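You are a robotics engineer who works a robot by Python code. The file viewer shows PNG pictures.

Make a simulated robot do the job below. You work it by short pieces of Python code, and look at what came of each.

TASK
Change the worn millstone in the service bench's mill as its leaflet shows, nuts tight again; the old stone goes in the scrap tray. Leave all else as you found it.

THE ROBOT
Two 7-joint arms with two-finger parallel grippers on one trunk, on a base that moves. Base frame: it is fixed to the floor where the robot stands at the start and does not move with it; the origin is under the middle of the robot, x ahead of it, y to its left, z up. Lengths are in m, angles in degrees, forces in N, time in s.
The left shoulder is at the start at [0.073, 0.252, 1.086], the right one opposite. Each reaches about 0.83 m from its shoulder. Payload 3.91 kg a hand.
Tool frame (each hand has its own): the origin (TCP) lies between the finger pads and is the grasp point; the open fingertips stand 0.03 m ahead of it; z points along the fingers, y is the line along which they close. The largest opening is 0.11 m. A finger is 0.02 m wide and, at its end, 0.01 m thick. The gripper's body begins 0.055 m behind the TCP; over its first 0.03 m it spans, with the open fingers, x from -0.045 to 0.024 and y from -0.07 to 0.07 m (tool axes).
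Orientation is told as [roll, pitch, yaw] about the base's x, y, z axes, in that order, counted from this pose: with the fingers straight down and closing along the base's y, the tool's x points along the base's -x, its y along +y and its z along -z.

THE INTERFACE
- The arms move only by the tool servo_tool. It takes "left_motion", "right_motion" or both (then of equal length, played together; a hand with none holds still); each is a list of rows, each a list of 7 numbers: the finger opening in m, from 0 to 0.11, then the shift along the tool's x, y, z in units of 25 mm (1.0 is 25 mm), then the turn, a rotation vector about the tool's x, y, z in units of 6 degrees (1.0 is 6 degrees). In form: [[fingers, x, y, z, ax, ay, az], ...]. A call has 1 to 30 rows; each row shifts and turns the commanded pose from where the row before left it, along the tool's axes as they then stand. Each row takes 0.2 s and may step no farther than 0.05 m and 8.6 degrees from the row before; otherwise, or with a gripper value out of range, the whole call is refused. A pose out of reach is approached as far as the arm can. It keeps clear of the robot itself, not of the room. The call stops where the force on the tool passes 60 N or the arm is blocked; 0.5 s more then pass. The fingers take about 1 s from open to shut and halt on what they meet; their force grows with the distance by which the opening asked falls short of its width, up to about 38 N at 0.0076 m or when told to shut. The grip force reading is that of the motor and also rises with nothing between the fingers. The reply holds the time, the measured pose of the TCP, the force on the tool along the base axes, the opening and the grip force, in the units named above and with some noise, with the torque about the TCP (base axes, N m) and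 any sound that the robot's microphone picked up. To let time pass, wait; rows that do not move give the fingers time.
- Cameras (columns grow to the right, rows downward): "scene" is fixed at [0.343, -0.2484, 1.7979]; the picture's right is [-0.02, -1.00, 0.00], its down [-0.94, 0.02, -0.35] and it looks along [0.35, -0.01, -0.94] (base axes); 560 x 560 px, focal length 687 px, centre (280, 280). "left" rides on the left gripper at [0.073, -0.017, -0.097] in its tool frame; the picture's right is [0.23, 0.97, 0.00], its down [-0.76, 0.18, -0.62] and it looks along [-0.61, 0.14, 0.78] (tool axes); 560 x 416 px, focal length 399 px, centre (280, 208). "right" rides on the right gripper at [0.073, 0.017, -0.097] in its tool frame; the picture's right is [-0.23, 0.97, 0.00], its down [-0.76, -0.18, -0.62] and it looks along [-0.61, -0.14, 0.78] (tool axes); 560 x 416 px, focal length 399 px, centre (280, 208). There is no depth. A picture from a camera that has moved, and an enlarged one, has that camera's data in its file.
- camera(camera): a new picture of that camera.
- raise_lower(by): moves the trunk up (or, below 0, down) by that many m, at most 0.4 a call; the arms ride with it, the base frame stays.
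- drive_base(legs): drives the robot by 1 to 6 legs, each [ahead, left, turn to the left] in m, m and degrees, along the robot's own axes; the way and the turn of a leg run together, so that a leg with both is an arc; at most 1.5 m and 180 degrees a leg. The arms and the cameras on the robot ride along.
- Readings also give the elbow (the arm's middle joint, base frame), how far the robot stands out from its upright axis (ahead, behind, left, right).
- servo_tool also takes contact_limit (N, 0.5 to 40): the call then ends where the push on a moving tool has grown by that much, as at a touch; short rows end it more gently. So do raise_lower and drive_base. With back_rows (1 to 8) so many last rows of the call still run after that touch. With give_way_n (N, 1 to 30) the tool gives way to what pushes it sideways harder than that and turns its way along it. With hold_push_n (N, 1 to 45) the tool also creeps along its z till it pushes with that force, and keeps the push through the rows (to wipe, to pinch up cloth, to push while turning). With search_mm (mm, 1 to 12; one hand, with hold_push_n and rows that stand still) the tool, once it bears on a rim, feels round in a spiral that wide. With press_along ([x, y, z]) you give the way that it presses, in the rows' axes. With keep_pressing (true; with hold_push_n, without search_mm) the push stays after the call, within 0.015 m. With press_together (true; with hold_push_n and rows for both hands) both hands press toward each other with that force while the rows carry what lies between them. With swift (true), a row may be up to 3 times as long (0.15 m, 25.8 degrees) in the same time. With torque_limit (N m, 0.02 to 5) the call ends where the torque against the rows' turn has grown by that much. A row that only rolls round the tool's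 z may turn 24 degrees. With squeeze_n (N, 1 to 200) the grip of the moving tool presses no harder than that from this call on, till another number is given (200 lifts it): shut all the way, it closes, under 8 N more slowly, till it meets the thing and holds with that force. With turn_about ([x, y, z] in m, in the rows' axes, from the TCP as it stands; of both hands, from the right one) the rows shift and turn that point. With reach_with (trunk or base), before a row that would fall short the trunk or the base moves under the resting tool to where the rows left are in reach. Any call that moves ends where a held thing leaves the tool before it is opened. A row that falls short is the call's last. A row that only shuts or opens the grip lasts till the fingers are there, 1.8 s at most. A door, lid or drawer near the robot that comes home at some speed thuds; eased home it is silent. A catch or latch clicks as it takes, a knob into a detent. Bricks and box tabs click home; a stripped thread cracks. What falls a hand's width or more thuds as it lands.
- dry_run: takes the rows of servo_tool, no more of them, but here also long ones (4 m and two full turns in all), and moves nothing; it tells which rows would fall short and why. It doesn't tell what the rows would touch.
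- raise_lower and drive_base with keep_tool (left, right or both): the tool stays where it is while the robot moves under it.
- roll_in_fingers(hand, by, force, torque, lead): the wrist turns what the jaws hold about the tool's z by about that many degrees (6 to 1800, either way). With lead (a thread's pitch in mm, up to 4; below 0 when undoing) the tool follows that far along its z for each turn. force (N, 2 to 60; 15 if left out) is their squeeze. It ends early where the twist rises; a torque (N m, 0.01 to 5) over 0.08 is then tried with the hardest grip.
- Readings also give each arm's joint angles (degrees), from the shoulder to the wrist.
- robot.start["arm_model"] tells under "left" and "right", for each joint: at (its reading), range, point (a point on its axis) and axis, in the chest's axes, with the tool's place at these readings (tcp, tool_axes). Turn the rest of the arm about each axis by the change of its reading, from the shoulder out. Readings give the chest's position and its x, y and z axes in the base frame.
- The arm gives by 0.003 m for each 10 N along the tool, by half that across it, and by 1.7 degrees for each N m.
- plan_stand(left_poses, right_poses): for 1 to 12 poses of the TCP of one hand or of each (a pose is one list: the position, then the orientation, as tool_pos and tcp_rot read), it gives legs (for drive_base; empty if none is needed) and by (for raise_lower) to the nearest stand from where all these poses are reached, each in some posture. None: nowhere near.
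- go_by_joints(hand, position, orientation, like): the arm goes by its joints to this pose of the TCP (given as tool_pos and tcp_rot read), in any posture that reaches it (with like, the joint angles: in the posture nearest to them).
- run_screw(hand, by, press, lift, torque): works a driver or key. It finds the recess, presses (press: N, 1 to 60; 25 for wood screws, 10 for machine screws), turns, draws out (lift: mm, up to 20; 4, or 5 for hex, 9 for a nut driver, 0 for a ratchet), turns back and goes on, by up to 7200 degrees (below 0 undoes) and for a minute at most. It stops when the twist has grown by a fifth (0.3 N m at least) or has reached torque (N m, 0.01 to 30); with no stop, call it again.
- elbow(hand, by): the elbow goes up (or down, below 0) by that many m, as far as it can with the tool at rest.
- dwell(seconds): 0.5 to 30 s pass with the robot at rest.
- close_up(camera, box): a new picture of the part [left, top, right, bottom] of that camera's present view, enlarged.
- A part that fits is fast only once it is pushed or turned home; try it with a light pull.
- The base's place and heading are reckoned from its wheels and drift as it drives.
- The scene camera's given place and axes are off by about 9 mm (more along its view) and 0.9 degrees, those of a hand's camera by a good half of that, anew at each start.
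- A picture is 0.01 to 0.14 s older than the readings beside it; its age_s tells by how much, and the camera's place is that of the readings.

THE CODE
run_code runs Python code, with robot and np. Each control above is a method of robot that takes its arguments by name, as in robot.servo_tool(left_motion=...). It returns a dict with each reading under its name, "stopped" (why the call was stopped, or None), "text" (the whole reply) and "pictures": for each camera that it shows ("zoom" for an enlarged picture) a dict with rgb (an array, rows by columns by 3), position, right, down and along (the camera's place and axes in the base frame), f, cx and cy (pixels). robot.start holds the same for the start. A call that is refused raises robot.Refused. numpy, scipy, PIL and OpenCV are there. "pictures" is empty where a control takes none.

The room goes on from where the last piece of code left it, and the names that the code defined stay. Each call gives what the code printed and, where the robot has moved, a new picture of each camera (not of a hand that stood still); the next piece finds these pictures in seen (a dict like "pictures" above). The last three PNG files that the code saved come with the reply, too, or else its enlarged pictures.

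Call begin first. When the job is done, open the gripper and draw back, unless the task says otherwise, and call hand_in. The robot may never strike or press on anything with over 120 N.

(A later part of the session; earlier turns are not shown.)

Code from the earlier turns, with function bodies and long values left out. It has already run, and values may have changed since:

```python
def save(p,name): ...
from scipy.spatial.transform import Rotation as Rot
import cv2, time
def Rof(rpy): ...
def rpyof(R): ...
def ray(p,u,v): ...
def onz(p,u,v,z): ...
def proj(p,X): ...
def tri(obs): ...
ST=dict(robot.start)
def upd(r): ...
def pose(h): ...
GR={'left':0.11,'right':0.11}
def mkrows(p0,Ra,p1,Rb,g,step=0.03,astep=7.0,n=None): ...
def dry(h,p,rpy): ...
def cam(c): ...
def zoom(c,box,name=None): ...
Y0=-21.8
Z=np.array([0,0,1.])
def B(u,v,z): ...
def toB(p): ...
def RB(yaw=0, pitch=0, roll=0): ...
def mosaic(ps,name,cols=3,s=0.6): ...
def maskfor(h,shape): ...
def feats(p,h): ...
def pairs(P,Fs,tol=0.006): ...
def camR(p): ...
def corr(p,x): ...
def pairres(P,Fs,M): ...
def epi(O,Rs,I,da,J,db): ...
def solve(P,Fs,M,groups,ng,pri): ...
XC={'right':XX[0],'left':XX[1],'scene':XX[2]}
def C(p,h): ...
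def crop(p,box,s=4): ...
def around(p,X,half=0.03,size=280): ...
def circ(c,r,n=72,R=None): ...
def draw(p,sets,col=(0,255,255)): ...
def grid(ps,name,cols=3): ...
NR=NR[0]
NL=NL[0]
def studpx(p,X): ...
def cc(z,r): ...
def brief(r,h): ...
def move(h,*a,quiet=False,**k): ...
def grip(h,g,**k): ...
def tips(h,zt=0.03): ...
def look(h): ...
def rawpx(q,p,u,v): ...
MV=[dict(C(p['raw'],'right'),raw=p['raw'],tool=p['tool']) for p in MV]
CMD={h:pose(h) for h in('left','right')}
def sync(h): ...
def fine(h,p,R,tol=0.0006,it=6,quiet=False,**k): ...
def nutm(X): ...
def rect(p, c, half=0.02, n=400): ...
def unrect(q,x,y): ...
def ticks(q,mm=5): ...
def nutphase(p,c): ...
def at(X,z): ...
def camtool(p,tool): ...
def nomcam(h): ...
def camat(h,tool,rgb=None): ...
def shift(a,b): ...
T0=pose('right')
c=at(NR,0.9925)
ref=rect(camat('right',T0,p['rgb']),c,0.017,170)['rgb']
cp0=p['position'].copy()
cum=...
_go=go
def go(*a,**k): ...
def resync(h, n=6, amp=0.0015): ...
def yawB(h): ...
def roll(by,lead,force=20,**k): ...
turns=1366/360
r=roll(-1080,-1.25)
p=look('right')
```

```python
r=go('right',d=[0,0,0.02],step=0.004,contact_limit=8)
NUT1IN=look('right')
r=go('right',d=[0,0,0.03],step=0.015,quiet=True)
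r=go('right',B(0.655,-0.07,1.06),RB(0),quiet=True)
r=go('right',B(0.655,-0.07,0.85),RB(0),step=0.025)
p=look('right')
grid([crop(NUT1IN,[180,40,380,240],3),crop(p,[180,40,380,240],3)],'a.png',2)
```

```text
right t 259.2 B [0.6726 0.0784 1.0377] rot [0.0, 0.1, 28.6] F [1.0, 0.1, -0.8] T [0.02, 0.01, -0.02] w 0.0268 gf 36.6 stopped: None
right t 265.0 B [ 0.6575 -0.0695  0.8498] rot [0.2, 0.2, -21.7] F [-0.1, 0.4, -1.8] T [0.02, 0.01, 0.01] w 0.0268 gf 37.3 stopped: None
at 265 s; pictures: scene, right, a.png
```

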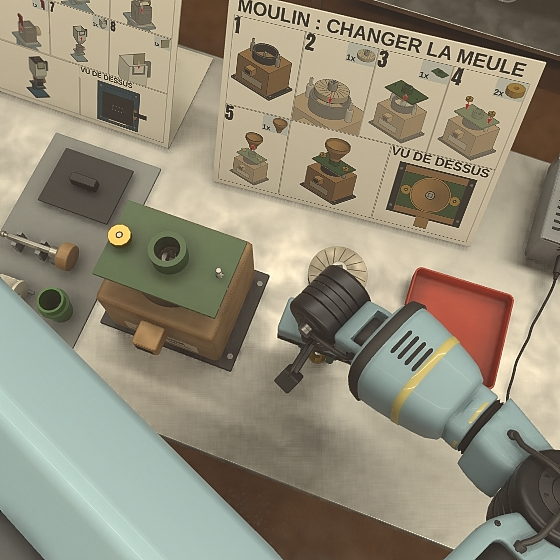

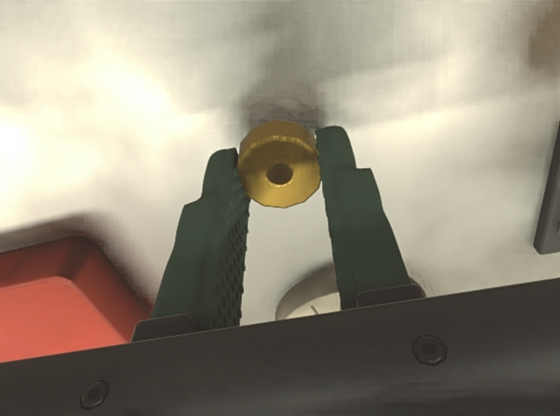

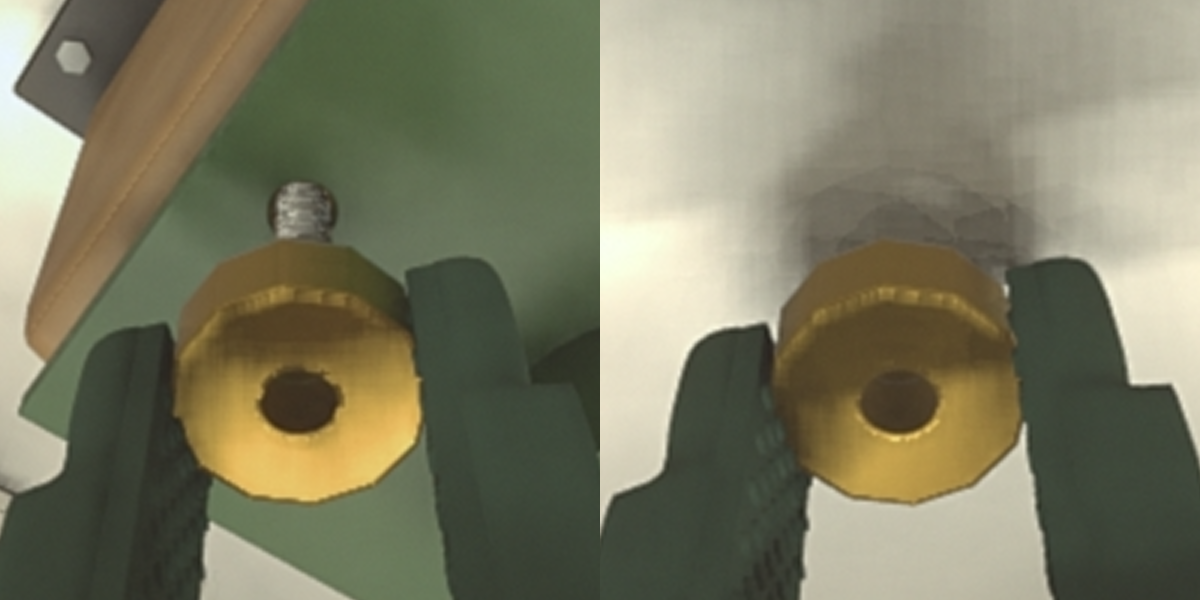

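```python
r=go('right',B(0.655,-0.07,0.812),RB(0),step=0.002,contact_limit=3)
ZT_touch=pose('right')[0][2]
r=grip('right',0.045)
r=go('right',d=[0,0,0.03],step=0.01)
p=look('right')
save(crop(p,[180,0,380,200],3),'a.png')
```

```text
right t 268.0 B [ 0.6561 -0.0692  0.8334] rot [0.2, 0.2, -21.7] F [-0.3, 0.3, 0.2] T [-0.03, -0.02, 0.0] w 0.0268 gf 37.2 stopped: stopped in row 10 (right hand): the force on the tool changed by as much as was asked; the commanded pose now lies on the row's line, as far along as the tool got
right t 268.9 B [ 0.6562 -0.0693  0.8334] rot [0.2, 0.2, -21.7] F [0.7, -0.7, 0.4] T [0.01, 0.0, -0.02] w 0.0447 gf 0.1 stopped: None
right t 269.9 B [ 0.657  -0.0693  0.8642] rot [0.2, 0.2, -21.7] F [-0.9, 0.6, 0.4] T [0.02, -0.02, -0.03] w 0.0447 gf 0.0 stopped: None
at 270 s; pictures: scene, right, a.png
```

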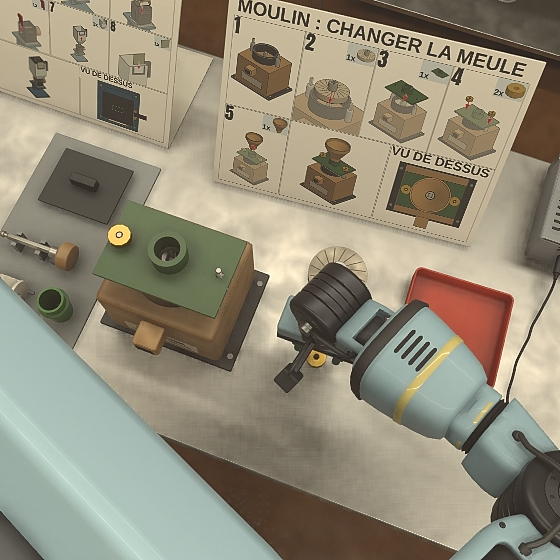

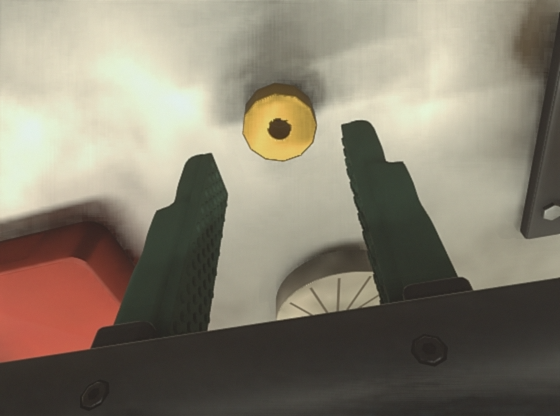

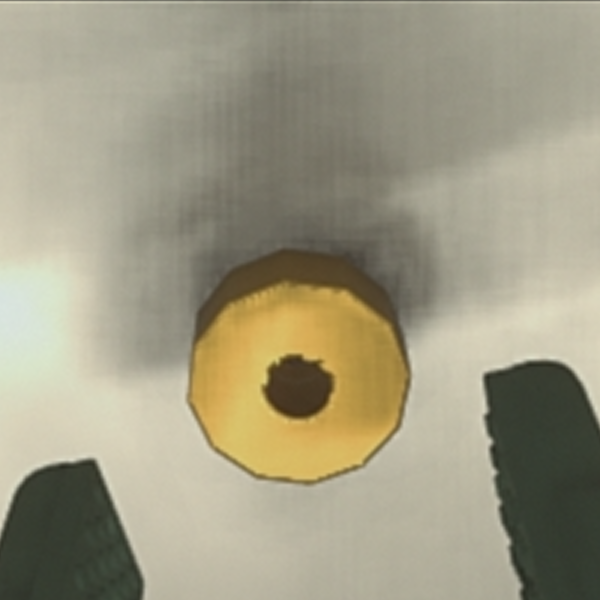

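```python
def look(h):
    upd(robot.dwell(seconds=0.5)); raw=cam(h); p=C(raw,h)
    q=camat(h,CMD[h]);q2=camat(h,pose(h))
    p['position']=0.4*p['position']+0.4*q['position']+0.2*q2['position'] if np.linalg.norm(q['position']-p['position'])<0.004 else p['position']
    p['tool']=pose(h); p['cmd']=CMD[h]; p['raw']=raw; return p
def nutfit(p,c):
    c=np.array(c,float)
    for i in range(3):
        f=nutphase(p,c); c=c+B(f['du'],f['dv'],0)/1000
    return c,f
p1=p
go('right',B(0.60,-0.07,0.90),RB(0),quiet=True);p2=look('right')
for z in(0.805,0.81,0.815):
    a=nutfit(p1,onz(p1,279,128,z));b=nutfit(p2,at(a[0],z));print(z,toB(a[0]),a[1]['r'],toB(b[0]),b[1]['r'])
go('right',B(0.62,-0.07,1.07),RB(-30),quiet=True)
go('right',at(NL,1.07),RB(-69),g=0.040,quiet=True)
r=go('right',at(NL,1.025),RB(-69),step=0.015);print(r['right_joint angles'],toB(NL))
p=look('right');print(nutfit(camat('right',CMD['right'],p['rgb']),NL),NL)
```

```text
0.805 [ 0.657  -0.0718  0.805 ] 15.14 [ 0.6586 -0.0713  0.805 ] 14.92
0.81 [ 0.6545 -0.0712  0.81  ] 14.64 [ 0.655  -0.0708  0.81  ] 14.53
0.815 [ 0.652  -0.0707  0.815 ] 14.14 [ 0.6514 -0.0703  0.815 ] 14.13
right t 277.7 B [0.6696 0.2098 1.0251] rot [0.1, 0.0, -91.0] F [1.0, 0.3, 0.0] T [0.02, 0.01, 0.01] w 0.04 gf 0.1 stopped: None
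[103.7, -6.7, -84.9, 72.3, -95.2, 94.1, -32.0] [0.6693 0.212  0.9877]
(array([ 0.7   , -0.0489,  0.9877]), {'r': np.float64(14.23), 'du': np.float64(0.01), 'dv': np.float64(0.01), 'amp': np.float64(0.19), 'corner': np.float64(6.1)}) [ 0.7002 -0.0517  0.9877]
at 278 s; pictures: scene, right
```

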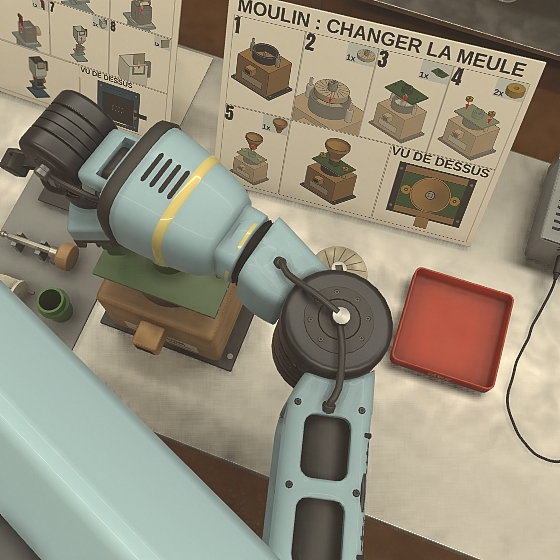

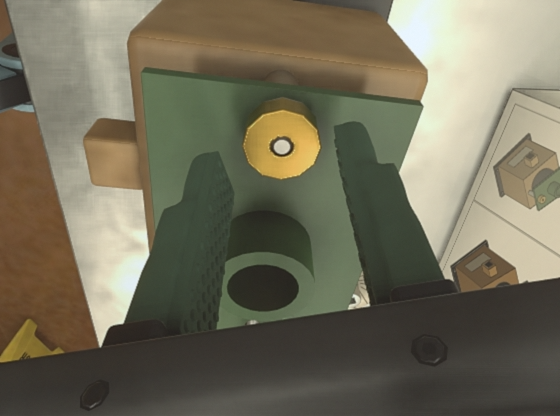

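```python
def intool(h,p,X):  # world point (as found with picture p's pose) -> tool frame through the fixed mount
    q=corr(nomcam(h),XC[h]); return q['position']+camR(q)@(camR(p).T@(np.array(X)-p['position']))
def nutsize(p,c):
    c=np.array(c,float)
    for i in range(3):
        c,f=nutfit(p,c); o=p['position']; c=o+(c-o)*14.35/f['r']
    return c,f
print('gripped',intool('right',NUT1IN,nutsize(NUT1IN,onz(NUT1IN,279,173,NUT1IN['tool'][0][2]-0.019))[0]))
SP=[]
for y in(-129,-189,-129,-69,-9,51,-9,-69):
    r=go('right',CMD['right'][0],RB(y),quiet=True,blend=0,astep=8)
    p=look('right');c,f=nutfit(p,NL);c2,_=nutsize(p,c)
    t=intool('right',p,c2);SP.append((y,t,p));print(y,t*1000,toB(c2),toB(pose('right')[0]),f['r'])
A=[];b=[]
for y,t,p in SP:
    Rm=RB(y).T[:2,:2];A.append(np.hstack([Rm,np.eye(2)]));b.append(t[:2])
A=np.vstack(A);b=np.concatenate(b);x=np.linalg.lstsq(A,b,rcond=None)[0];print('offset world',toB(np.r_[x[:2],0])*1000,'tool bias',x[2:]*1000,(A@x-b)*1000)
```

```text
gripped [ 0.0027 -0.0011  0.0202]
-129 [ 2.7748 -0.6571 39.9528] [0.6699 0.2135 0.9855] [0.6674 0.2098 1.0256] 14.11
-189 [ 1.9352 -1.7602 39.5062] [0.6711 0.2135 0.9864] [0.6686 0.2124 1.0268] 14.21
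-129 [ 1.1873 -0.575  39.0531] [0.6694 0.2133 0.9859] [0.6683 0.2122 1.0248] 14.16
-69 [ 0.5928  1.5382 37.833 ] [0.6697 0.2135 0.9876] [0.6661 0.2126 1.0252] 14.34
-9 [-1.555   0.0792 39.057 ] [0.6696 0.212  0.9867] [0.6662 0.2121 1.0255] 14.24
51 [-1.8391 -1.6717 38.4673] [0.6711 0.2118 0.9866] [0.6663 0.2118 1.0251] 14.23
-9 [-0.6954  0.2466 39.5624] [0.6698 0.2112 0.9864] [0.6679 0.2113 1.0267] 14.21
-69 [ 1.5786  1.113  38.3883] [0.6688 0.2131 0.9871] [0.6667 0.2113 1.0251] 14.29
offset world [1.64   1.0833 0.    ] tool bias [ 0.3385 -0.9306] [-0.5622  0.3192 -0.1463 -0.497   1.0252  0.2371  0.1694 -0.5495  0.4432  0.3168  0.3036  0.1483 -0.4165  0.1494 -0.8164 -0.1243]
at 298 s; pictures: scene
```

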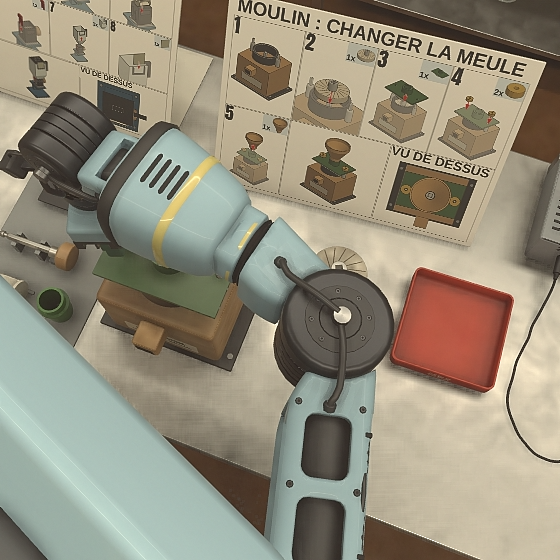

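```python
XC['right']=XC['right'].copy();XC['right'][:3]+=camR(nomcam('right')).T@np.array([-0.0003,0.001,0])
CMD['right']=(np.mean([p['tool'][0] for _,_,p in SP],0),CMD['right'][1])
NL=B(0.6696,0.2126,0.9872)
def center_nut(ztop,it=2,tol=0.0005):
    for i in range(it+1):
        p=look('right');q=camat('right',CMD['right'],p['rgb'])
        c,f=nutsize(q,at(CMD['right'][0],ztop));t=intool('right',q,c)
        print('nut in tool mm',(t*1000).round(2),'world',toB(c),'corner',f['corner'])
        if np.linalg.norm(t[:2])<tol or i==it: break
        go('right',d=CMD['right'][1]@np.array([t[0],t[1],0]),quiet=True,blend=0)
    return c,t
go('right',at(NL,1.025),RB(-99),quiet=True,blend=0)
c,t=center_nut(0.987)
r=go('right',d=[0,0,-0.0175],step=0.006,contact_limit=6,blend=0)
c,t=center_nut(0.987,0)
r=roll(-1080,-1.25,force=25)
p=look('right')
save(draw(around(p,NL,0.03,700),nutm(NL)),'a.png')
```

```text
nut in tool mm [ 1.3  -0.67 38.74] world [0.6691 0.214  0.9863] corner 6.1
nut in tool mm [ 0.35 -0.2  37.73] world [0.669  0.2144 0.9873] corner 5.9
right t 302.1 B [0.6691 0.2133 1.0083] rot [0.2, -0.1, -120.7] F [0.2, 0.0, 0.1] T [0.02, 0.0, -0.03] w 0.04 gf 0.1 stopped: None
nut in tool mm [-0.66  0.38 21.38] world [0.6694 0.2133 0.9861] corner 5.8
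right t 363.6 B [0.669  0.2126 1.0117] rot [0.6, 0.2, 28.9] F [0.2, 0.3, -0.7] T [-0.02, -0.01, 0.0] w 0.0434 gf 0.0 stopped: None
['fingers rolled: -870.0', 'strokes: 6']
at 364 s; pictures: scene, right, a.png
```

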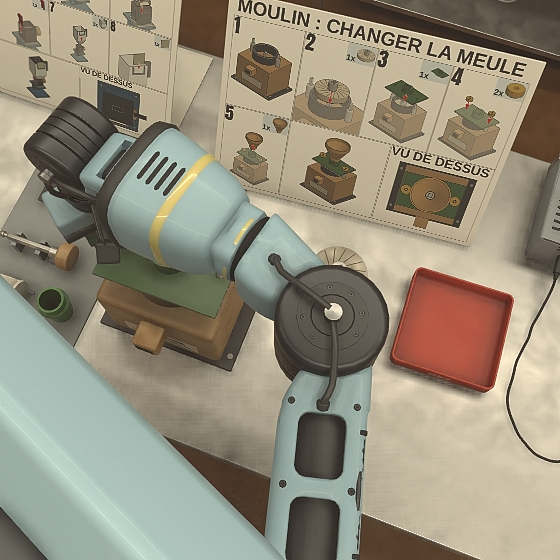

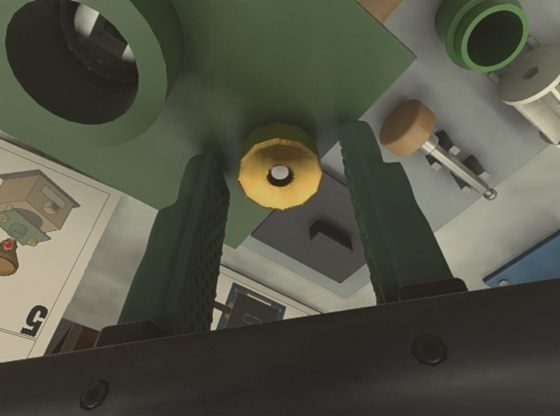

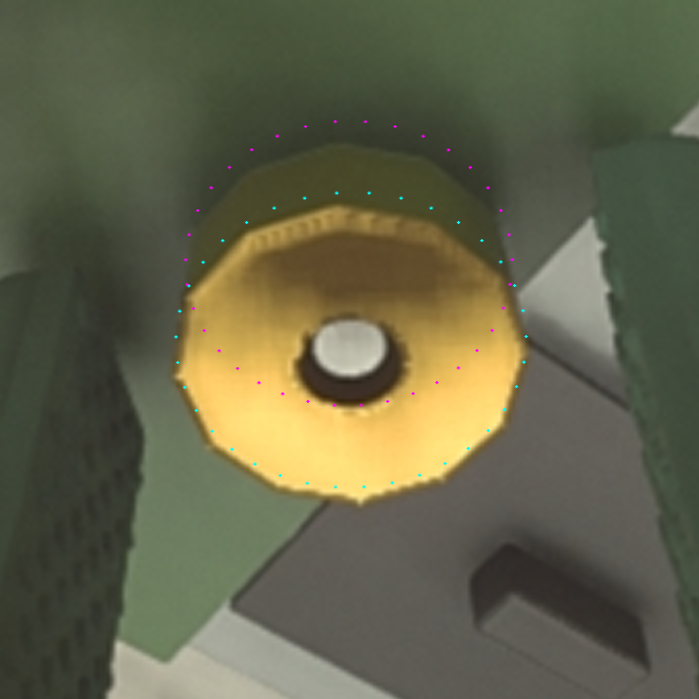

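```python
go('right',at(NL,1.0108),RB(-99),g=0.040,quiet=True)
c,t=center_nut(0.990)
r=roll(-1080,-1.25,force=25)
p=look('right')
save(draw(around(p,NL,0.03,700),nutm(NL)),'a.png')
```

```text
nut in tool mm [ 0.22  0.28 21.49] world [0.6698 0.2127 0.9894] corner 10.7
right t 438.5 B [0.6686 0.2122 1.0133] rot [0.2, -0.3, -127.9] F [0.4, 0.6, 0.0] T [0.02, -0.01, 0.02] w 0.0451 gf 0.1 stopped: None
['fingers rolled: -773.0', 'strokes: 7']
at 439 s; pictures: scene, right, a.png
```

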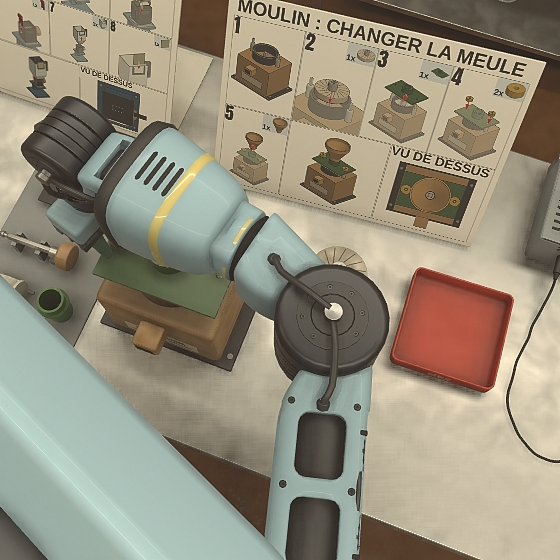

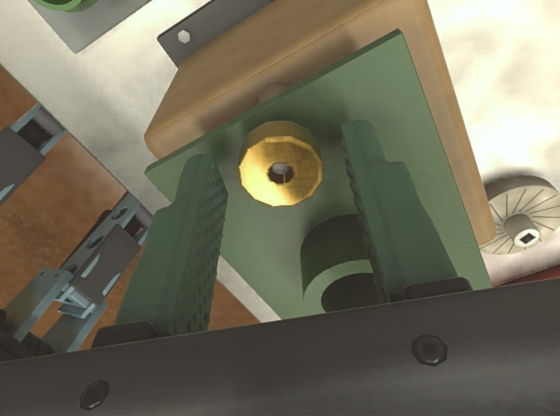

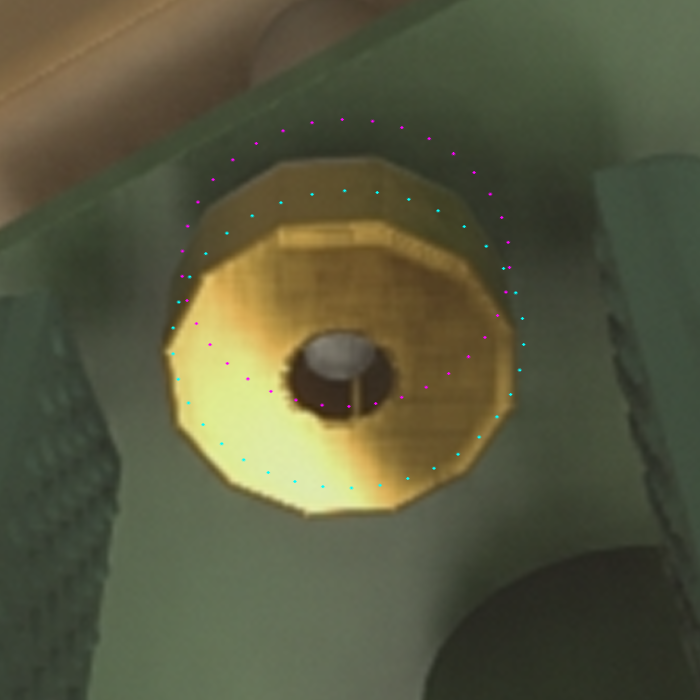

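```python
resync('right',4)
go('right',at(NL,1.0125),RB(-99),g=0.040,quiet=True)
r=roll(-360,-1.25,force=20)
p=look('right')
save(draw(around(p,NL,0.03,700),nutm(NL)),'a.png')
```

```text
right t 463.2 B [0.6699 0.2126 1.0175] rot [0.3, -0.1, 29.4] F [-0.1, 0.3, 0.3] T [-0.01, 0.04, 0.01] w 0.0293 gf 18.3 stopped: it has come off its thread and is still held
['fingers rolled: -330.0', 'strokes: 3', 'stopped: it has come off its thread and is still held']
at 464 s; pictures: scene, right, a.png
```

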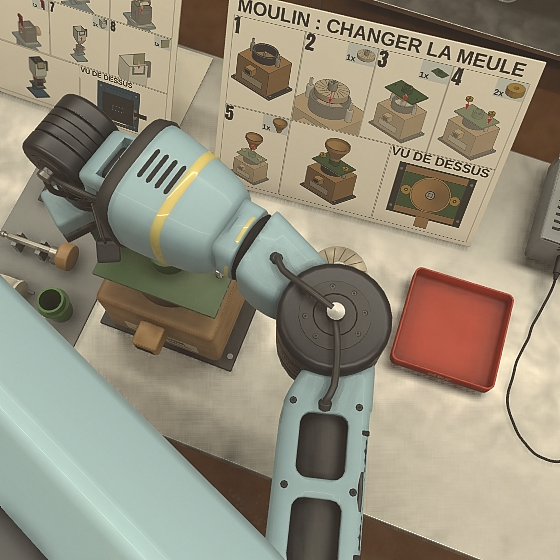

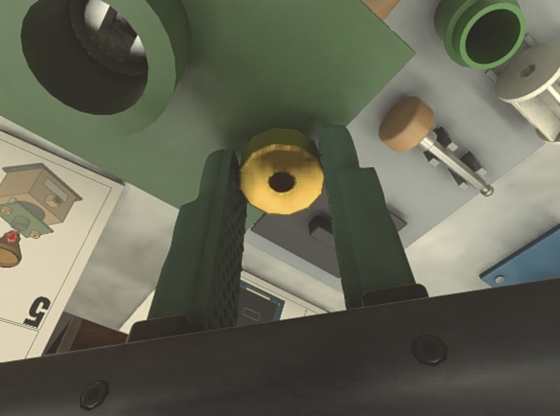

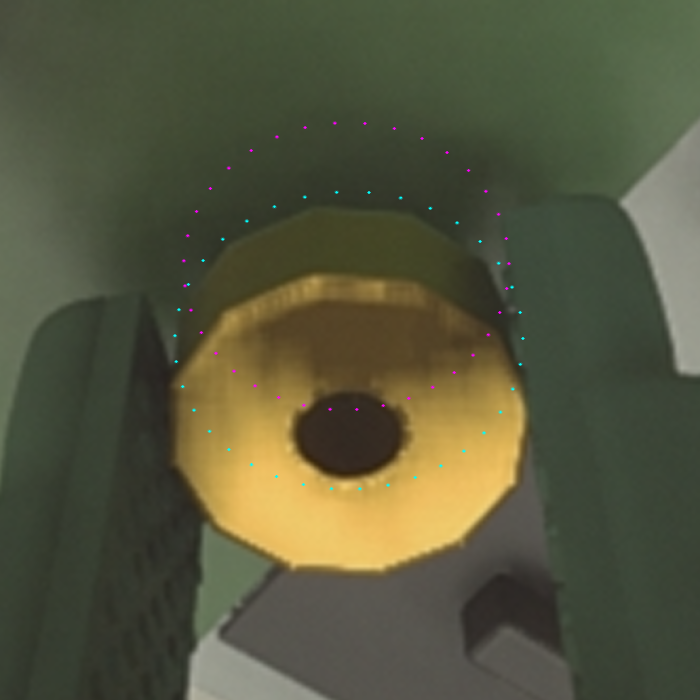

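```python
r=go('right',d=[0,0,0.02],step=0.004,contact_limit=8)
r=go('right',d=[0,0,0.035],step=0.015,quiet=True)
r=go('right',B(0.60,-0.06,1.07),RB(0),quiet=True)
r=go('right',B(0.595,-0.06,0.845),RB(0),step=0.025)
if r['right_width']>0.02:
    r=go('right',B(0.595,-0.06,0.825),RB(0),step=0.002,contact_limit=3)
    r=grip('right',0.045)
    r=go('right',d=[0,0,0.04],step=0.01)
```

```text
right t 465.2 B [0.6697 0.2122 1.0373] rot [0.3, -0.1, 29.4] F [0.4, 0.4, -0.2] T [-0.01, 0.04, -0.03] w 0.0289 gf 37.1 stopped: None
right t 471.4 B [ 0.593  -0.0592  0.8433] rot [0.2, 0.0, -21.8] F [-0.7, -0.1, -0.5] T [0.0, 0.02, 0.01] w 0.0289 gf 36.8 stopped: None
right t 473.5 B [ 0.5946 -0.0611  0.8326] rot [0.2, 0.1, -21.8] F [-0.6, -0.5, 0.1] T [0.01, 0.03, 0.04] w 0.0289 gf 37.8 stopped: stopped in row 8 (right hand): the force on the tool changed by as much as was asked; the commanded pose now lies on the row's line, as far along as the tool got
right t 474.4 B [ 0.5946 -0.0611  0.8326] rot [0.2, 0.1, -21.8] F [0.2, -0.5, -0.2] T [-0.02, 0.01, 0.01] w 0.0448 gf 0.1 stopped: None
right t 475.6 B [ 0.5939 -0.0613  0.8737] rot [0.2, 0.0, -21.8] F [-1.1, 0.6, 0.1] T [0.04, -0.01, 0.04] w 0.0448 gf 0.0 stopped: None
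at 476 s; pictures: scene, right
```

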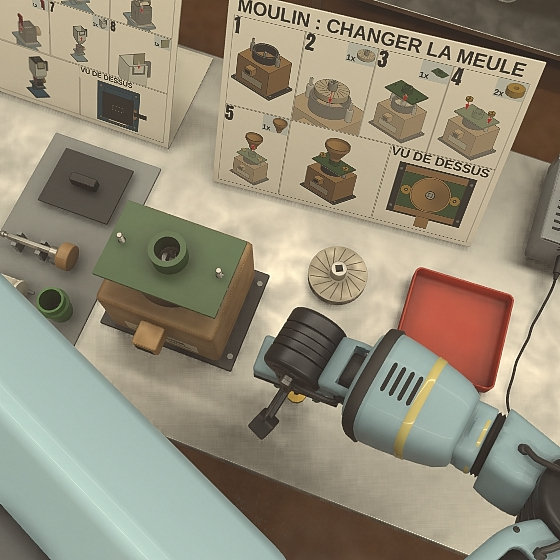

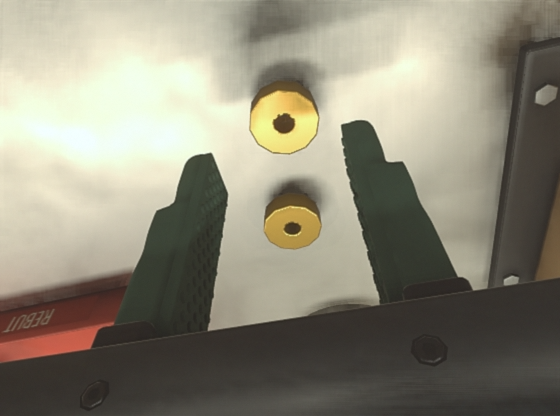

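```python
go('right',B(0.595,-0.06,1.07),RB(0),quiet=True)
NR=B(0.6696,0.0760,0.9872);MC=(NR+NL)/2;mb=toB(MC);print(mb)
go('right',B(mb[0]-0.04,mb[1],1.07),RB(0),g=0.07,quiet=True)
CV0=look('right')
go('right',at(MC,1.04),RB(0),quiet=True,step=0.015)
resync('right',6)
go('right',at(MC,1.04),RB(0),quiet=True,step=0.015)
p=look('right');q=camat('right',CMD['right'],p['rgb'])
col=[cc(1.000,0.024),cc(1.0,0.016),cc(0.974,0.024),np.array([NR,NL,at(NR,0.974),at(NL,0.974)])]
save(draw(crop(q,[60,20,520,260],2.4),col),'a.png')
save(draw(crop(CV0,[60,60,520,300],2.4),col),'b.png')
```

```text
[0.6696 0.1443 0.9872]
at 485 s; pictures: scene, right, a.png, b.png
```

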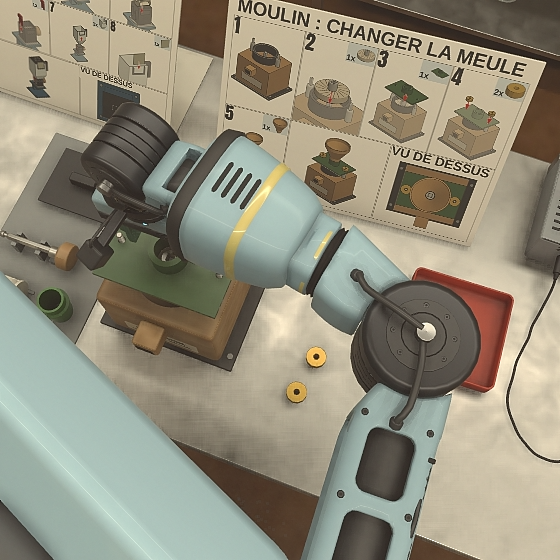

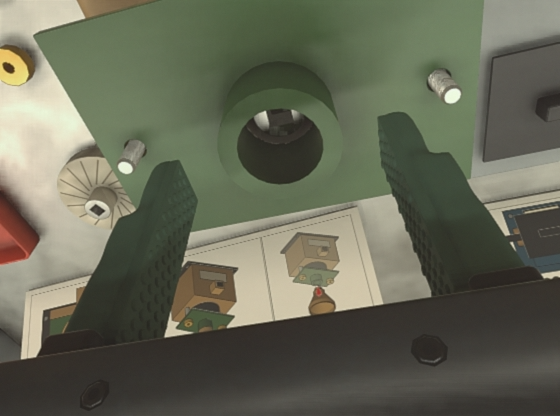

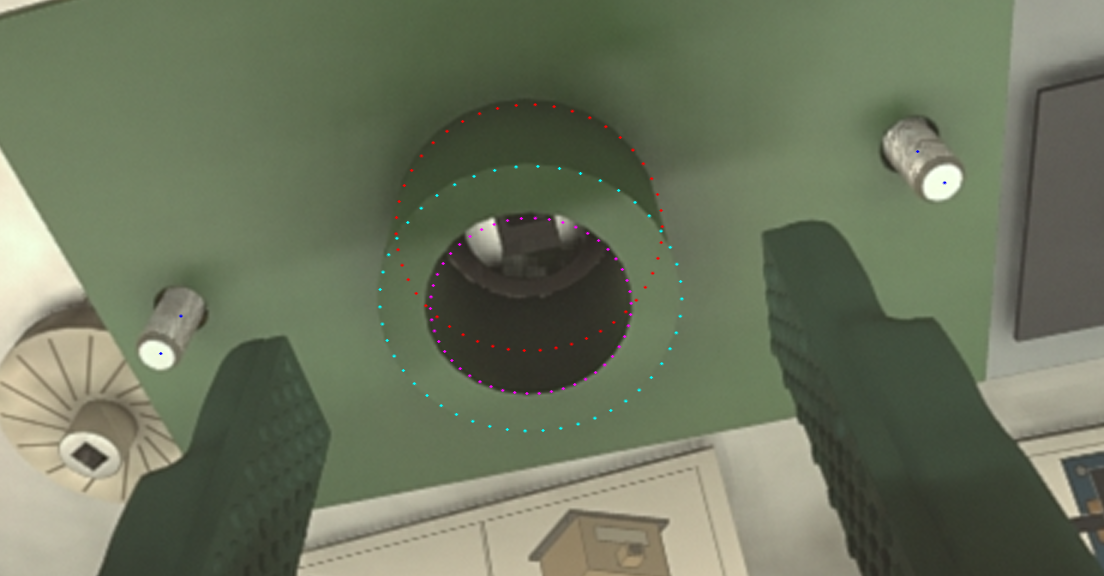

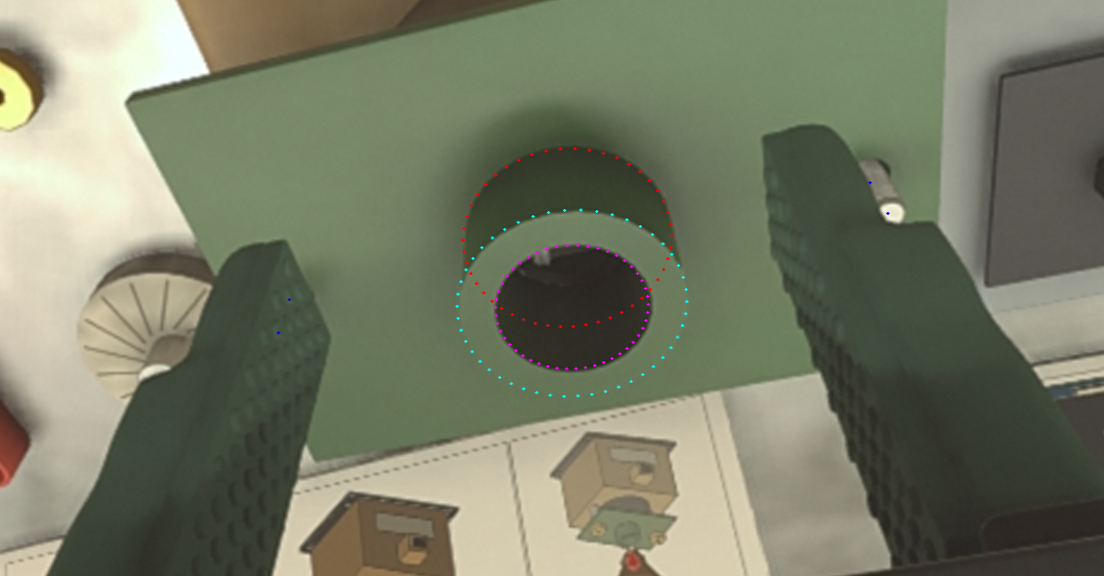

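```python
r=go('right',at(MC,1.008),RB(0),step=0.006,contact_limit=6,blend=0)
r=grip('right',0.0,squeeze_n=200)
COVREF=look('right');COVCMD=CMD['right'];brief(dict(ST,stopped=None,text=''),'right')
for i in range(3):
    r=go('right',d=[0,0,0.006],step=0.002,contact_limit=15,hold=2,blend=0)
    if r['stopped']:break
COVUP=look('right')
grid([crop(COVREF,[0,20,560,300],2),crop(COVUP,[0,20,560,300],2)],'a.png',1)
```

```text
right t 486.9 B [0.6713 0.1448 1.0071] rot [0.2, 0.0, -21.6] F [1.2, 0.9, 0.2] T [0.01, 0.02, 0.0] w 0.0698 gf 0.1 stopped: None
right t 488.1 B [0.6714 0.1449 1.0071] rot [0.3, 0.0, -21.6] F [-0.3, 0.7, -0.1] T [-0.02, -0.03, -0.01] w 0.0475 gf 38.0 stopped: None
right t 488.6 B [0.6714 0.1449 1.0071] rot [0.3, 0.0, -21.6] F [-0.2, 1.0, -0.7] T [-0.02, -0.04, -0.03] w 0.0475 gf 37.2 stopped: None
right t 489.8 B [0.67   0.1444 1.0107] rot [0.2, 0.0, -21.6] F [0.3, 0.4, -5.2] T [-0.02, 0.02, 0.01] w 0.0475 gf 38.3 stopped: None
right t 491.0 B [0.6718 0.143  1.0199] rot [0.4, 0.0, -21.6] F [-0.5, 2.7, -5.3] T [0.06, 0.0, 0.01] w 0.0475 gf 37.7 stopped: None
right t 492.2 B [0.6707 0.143  1.027 ] rot [0.4, 0.1, -21.6] F [0.2, 3.1, -6.3] T [0.08, 0.0, 0.0] w 0.0475 gf 37.9 stopped: None
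at 493 s; pictures: scene, right, a.png
```

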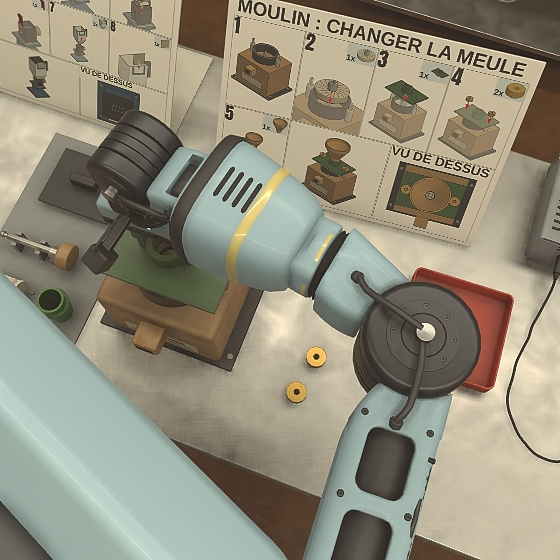

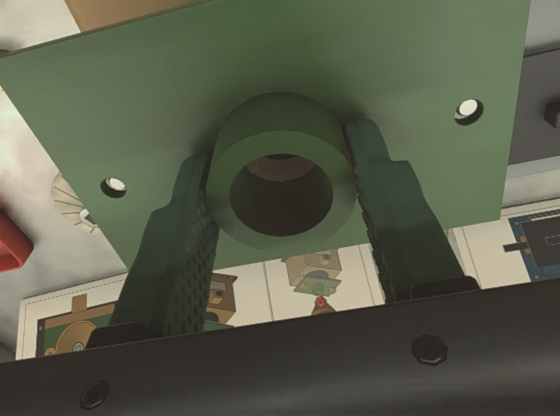

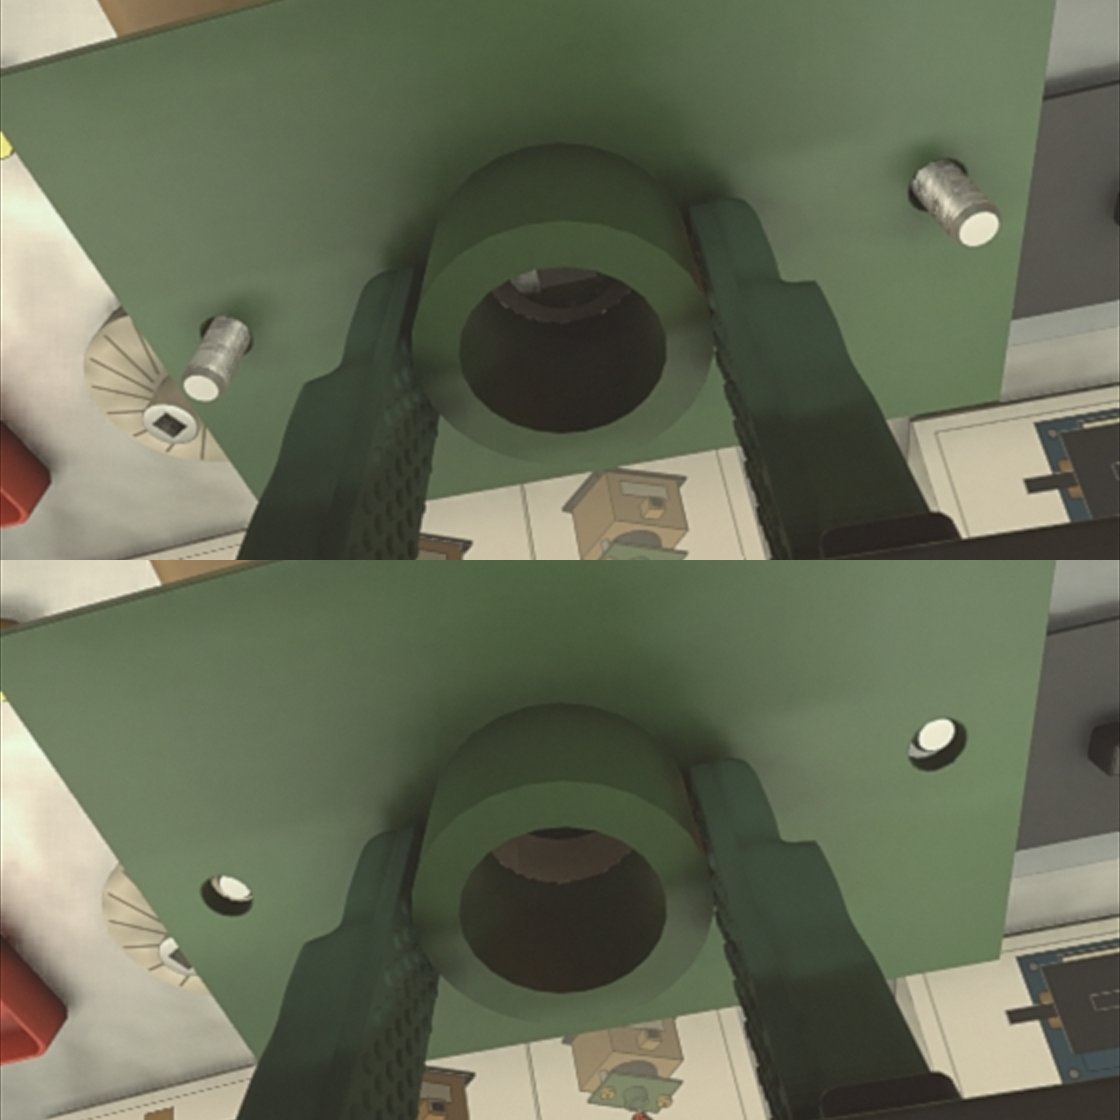

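```python
r=go('right',d=[0,0,0.03],step=0.003,contact_limit=12,hold=2,blend=0)
COVUP2=look('right')
r=go('right',d=[0,0,0.035],step=0.008,hold=2,blend=0)
COVUP3=look('right')
r=go('right',B(0.59,-0.22,1.09),RB(0),step=0.02)
dry('right',B(0.59,-0.22,0.86),[0,0,Y0])
zoom('scene',[100,190,260,350],'a.png')
grid([crop(COVUP2,[0,20,560,300],2),crop(COVUP3,[0,20,560,300],2)],'b.png',1)
```

```text
right t 495.4 B [0.6704 0.1436 1.0564] rot [0.1, 0.0, -21.6] F [0.5, -0.8, -5.4] T [0.01, 0.01, 0.0] w 0.0475 gf 37.7 stopped: None
right t 497.3 B [0.6705 0.1427 1.0909] rot [0.2, 0.0, -21.5] F [-0.2, 0.1, -6.0] T [0.04, -0.01, -0.02] w 0.0475 gf 37.8 stopped: None
right t 502.2 B [ 0.5914 -0.2205  1.0906] rot [0.2, 0.0, -21.5] F [-0.6, -0.4, -4.5] T [0.0, -0.02, 0.01] w 0.0475 gf 38.1 stopped: None
every row is in reach
at 502 s; pictures: scene, right, a.png, b.png
```

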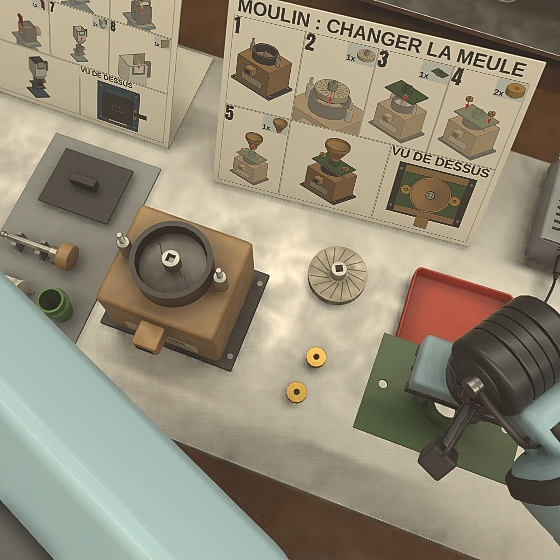

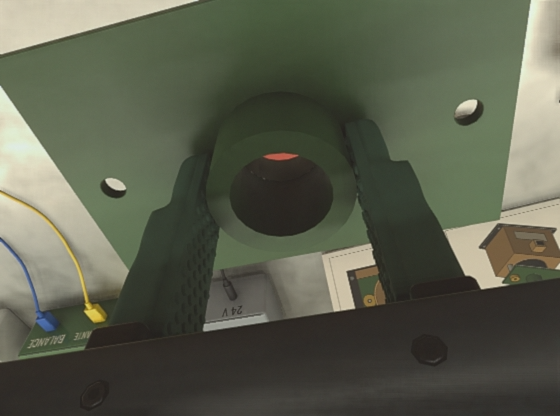

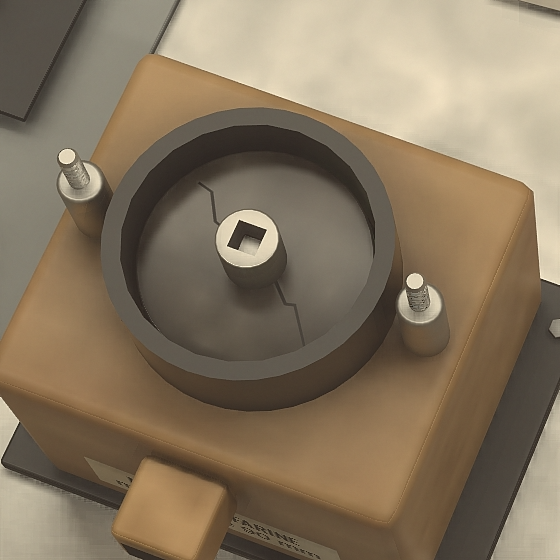

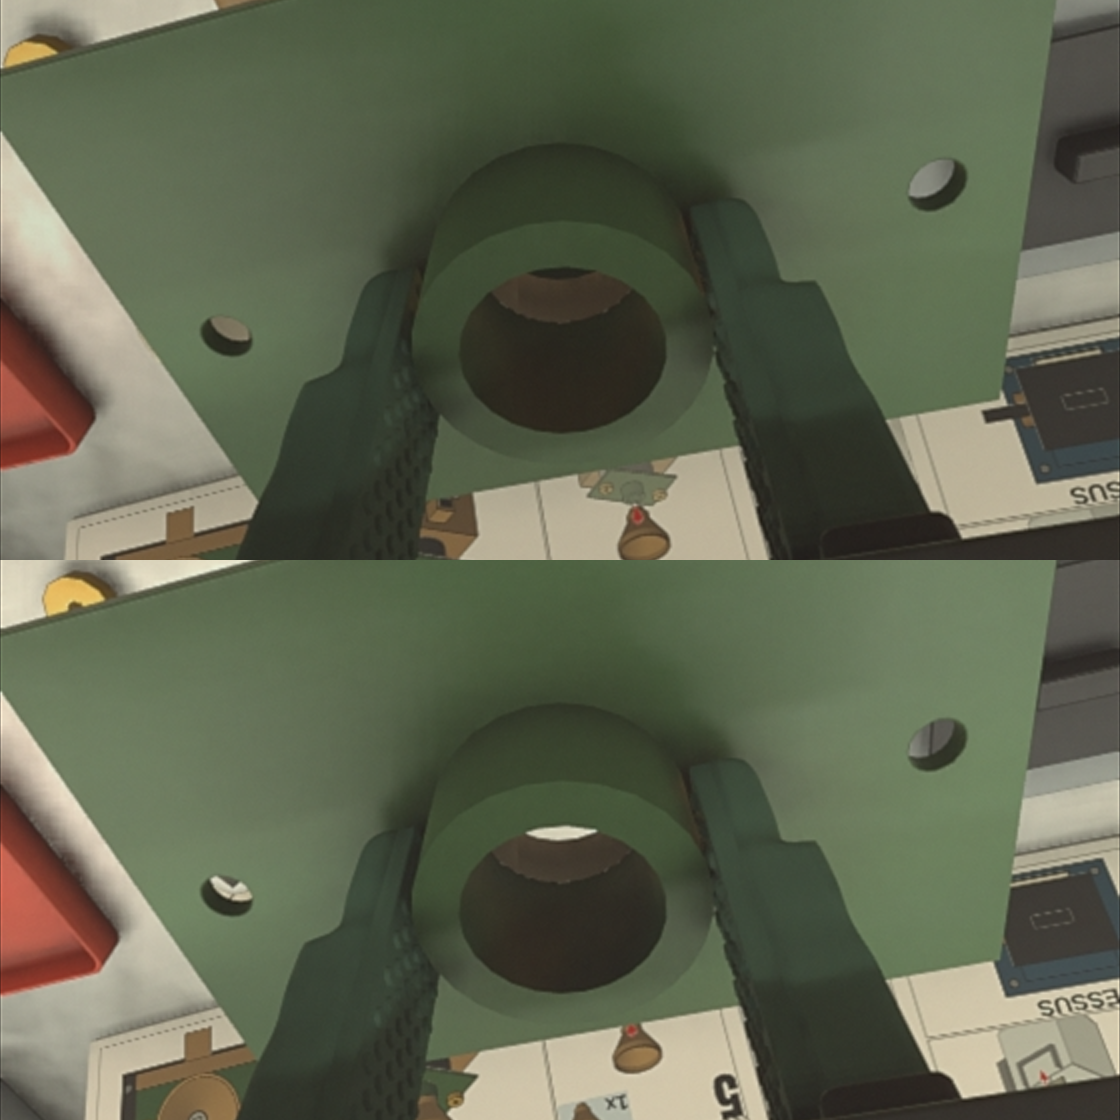

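```python
r=go('right',B(0.59,-0.22,0.90),RB(0),step=0.02)
r=go('right',B(0.59,-0.22,0.845),RB(0),step=0.002,contact_limit=6)
r=upd(robot.dwell(seconds=0.6));brief(r,'right')
```

```text
right t 504.7 B [ 0.5901 -0.221   0.9002] rot [0.2, 0.1, -21.6] F [-0.9, -0.7, -6.6] T [-0.02, 0.0, 0.0] w 0.0475 gf 37.2 stopped: None
right t 509.9 B [ 0.5902 -0.2221  0.8562] rot [0.2, 0.1, -21.6] F [-0.5, 0.0, -4.8] T [0.0, -0.03, -0.03] w 0.0475 gf 37.9 stopped: stopped in row 24 (right hand): the force on the tool changed by as much as was asked; the commanded pose now lies on the row's line, as far along as the tool got
right t 510.5 B [ 0.5904 -0.222   0.8563] rot [0.2, 0.0, -21.5] F [-0.1, -0.2, -5.2] T [0.0, 0.0, 0.01] w 0.0475 gf 37.9 stopped: None
at 510 s; pictures: scene, right
```

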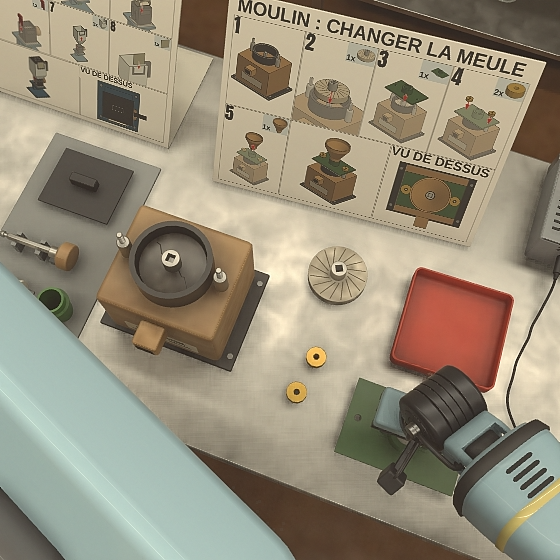

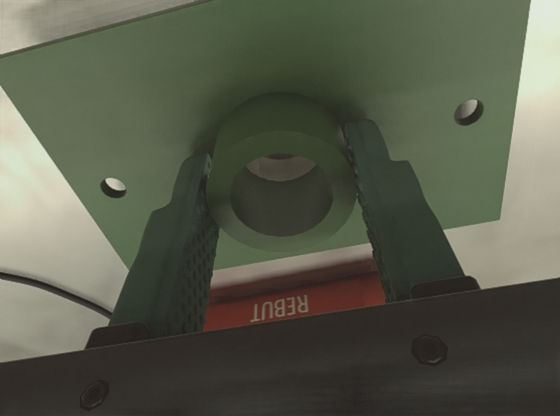

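```python
def settle(h,target=-0.5,maxd=0.006,st=0.001):
    tot=0
    while tot<maxd:
        r=go(h,d=[0,0,-st],hold=3,quiet=True,blend=0);tot+=st
        f=r.get(h+'_mean force',r[h+'_force']);print(' settle',round(tot,4),f)
        if f[2]>target: break
    return r
settle('right')
COVPARK=CMD['right'];print(toB(COVPARK[0]))
r=grip('right',0.07)
COVPARKPIC=look('right')
r=go('right',d=[0,0,0.06],step=0.012,quiet=True)
go('right',B(0.59,-0.20,1.08),RB(0),quiet=True)
OV=[]
for (p,y) in [((0.62,0.144,1.06),0),((0.67,0.144,1.04),0),((0.67,0.144,1.04),-90),((0.67,0.10,1.06),50)]:
    go('right',B(*p),RB(y),quiet=True);OV.append(look('right'))
grid([around(p,at(MC,0.96),0.075,500) for p in OV],'a.png',2)
```

```text
settle 0.001 [-0.39, 0.07, -0.7]
 settle 0.002 [0.0, -0.29, 2.98]
[ 0.5902 -0.2221  0.8542]
right t 513.6 B [ 0.5905 -0.2222  0.8561] rot [0.1, 0.1, -21.5] F [-0.5, -0.2, 0.2] T [0.02, -0.01, 0.0] w 0.0695 gf 0.1 stopped: None
at 531 s; pictures: scene, right, a.png
```

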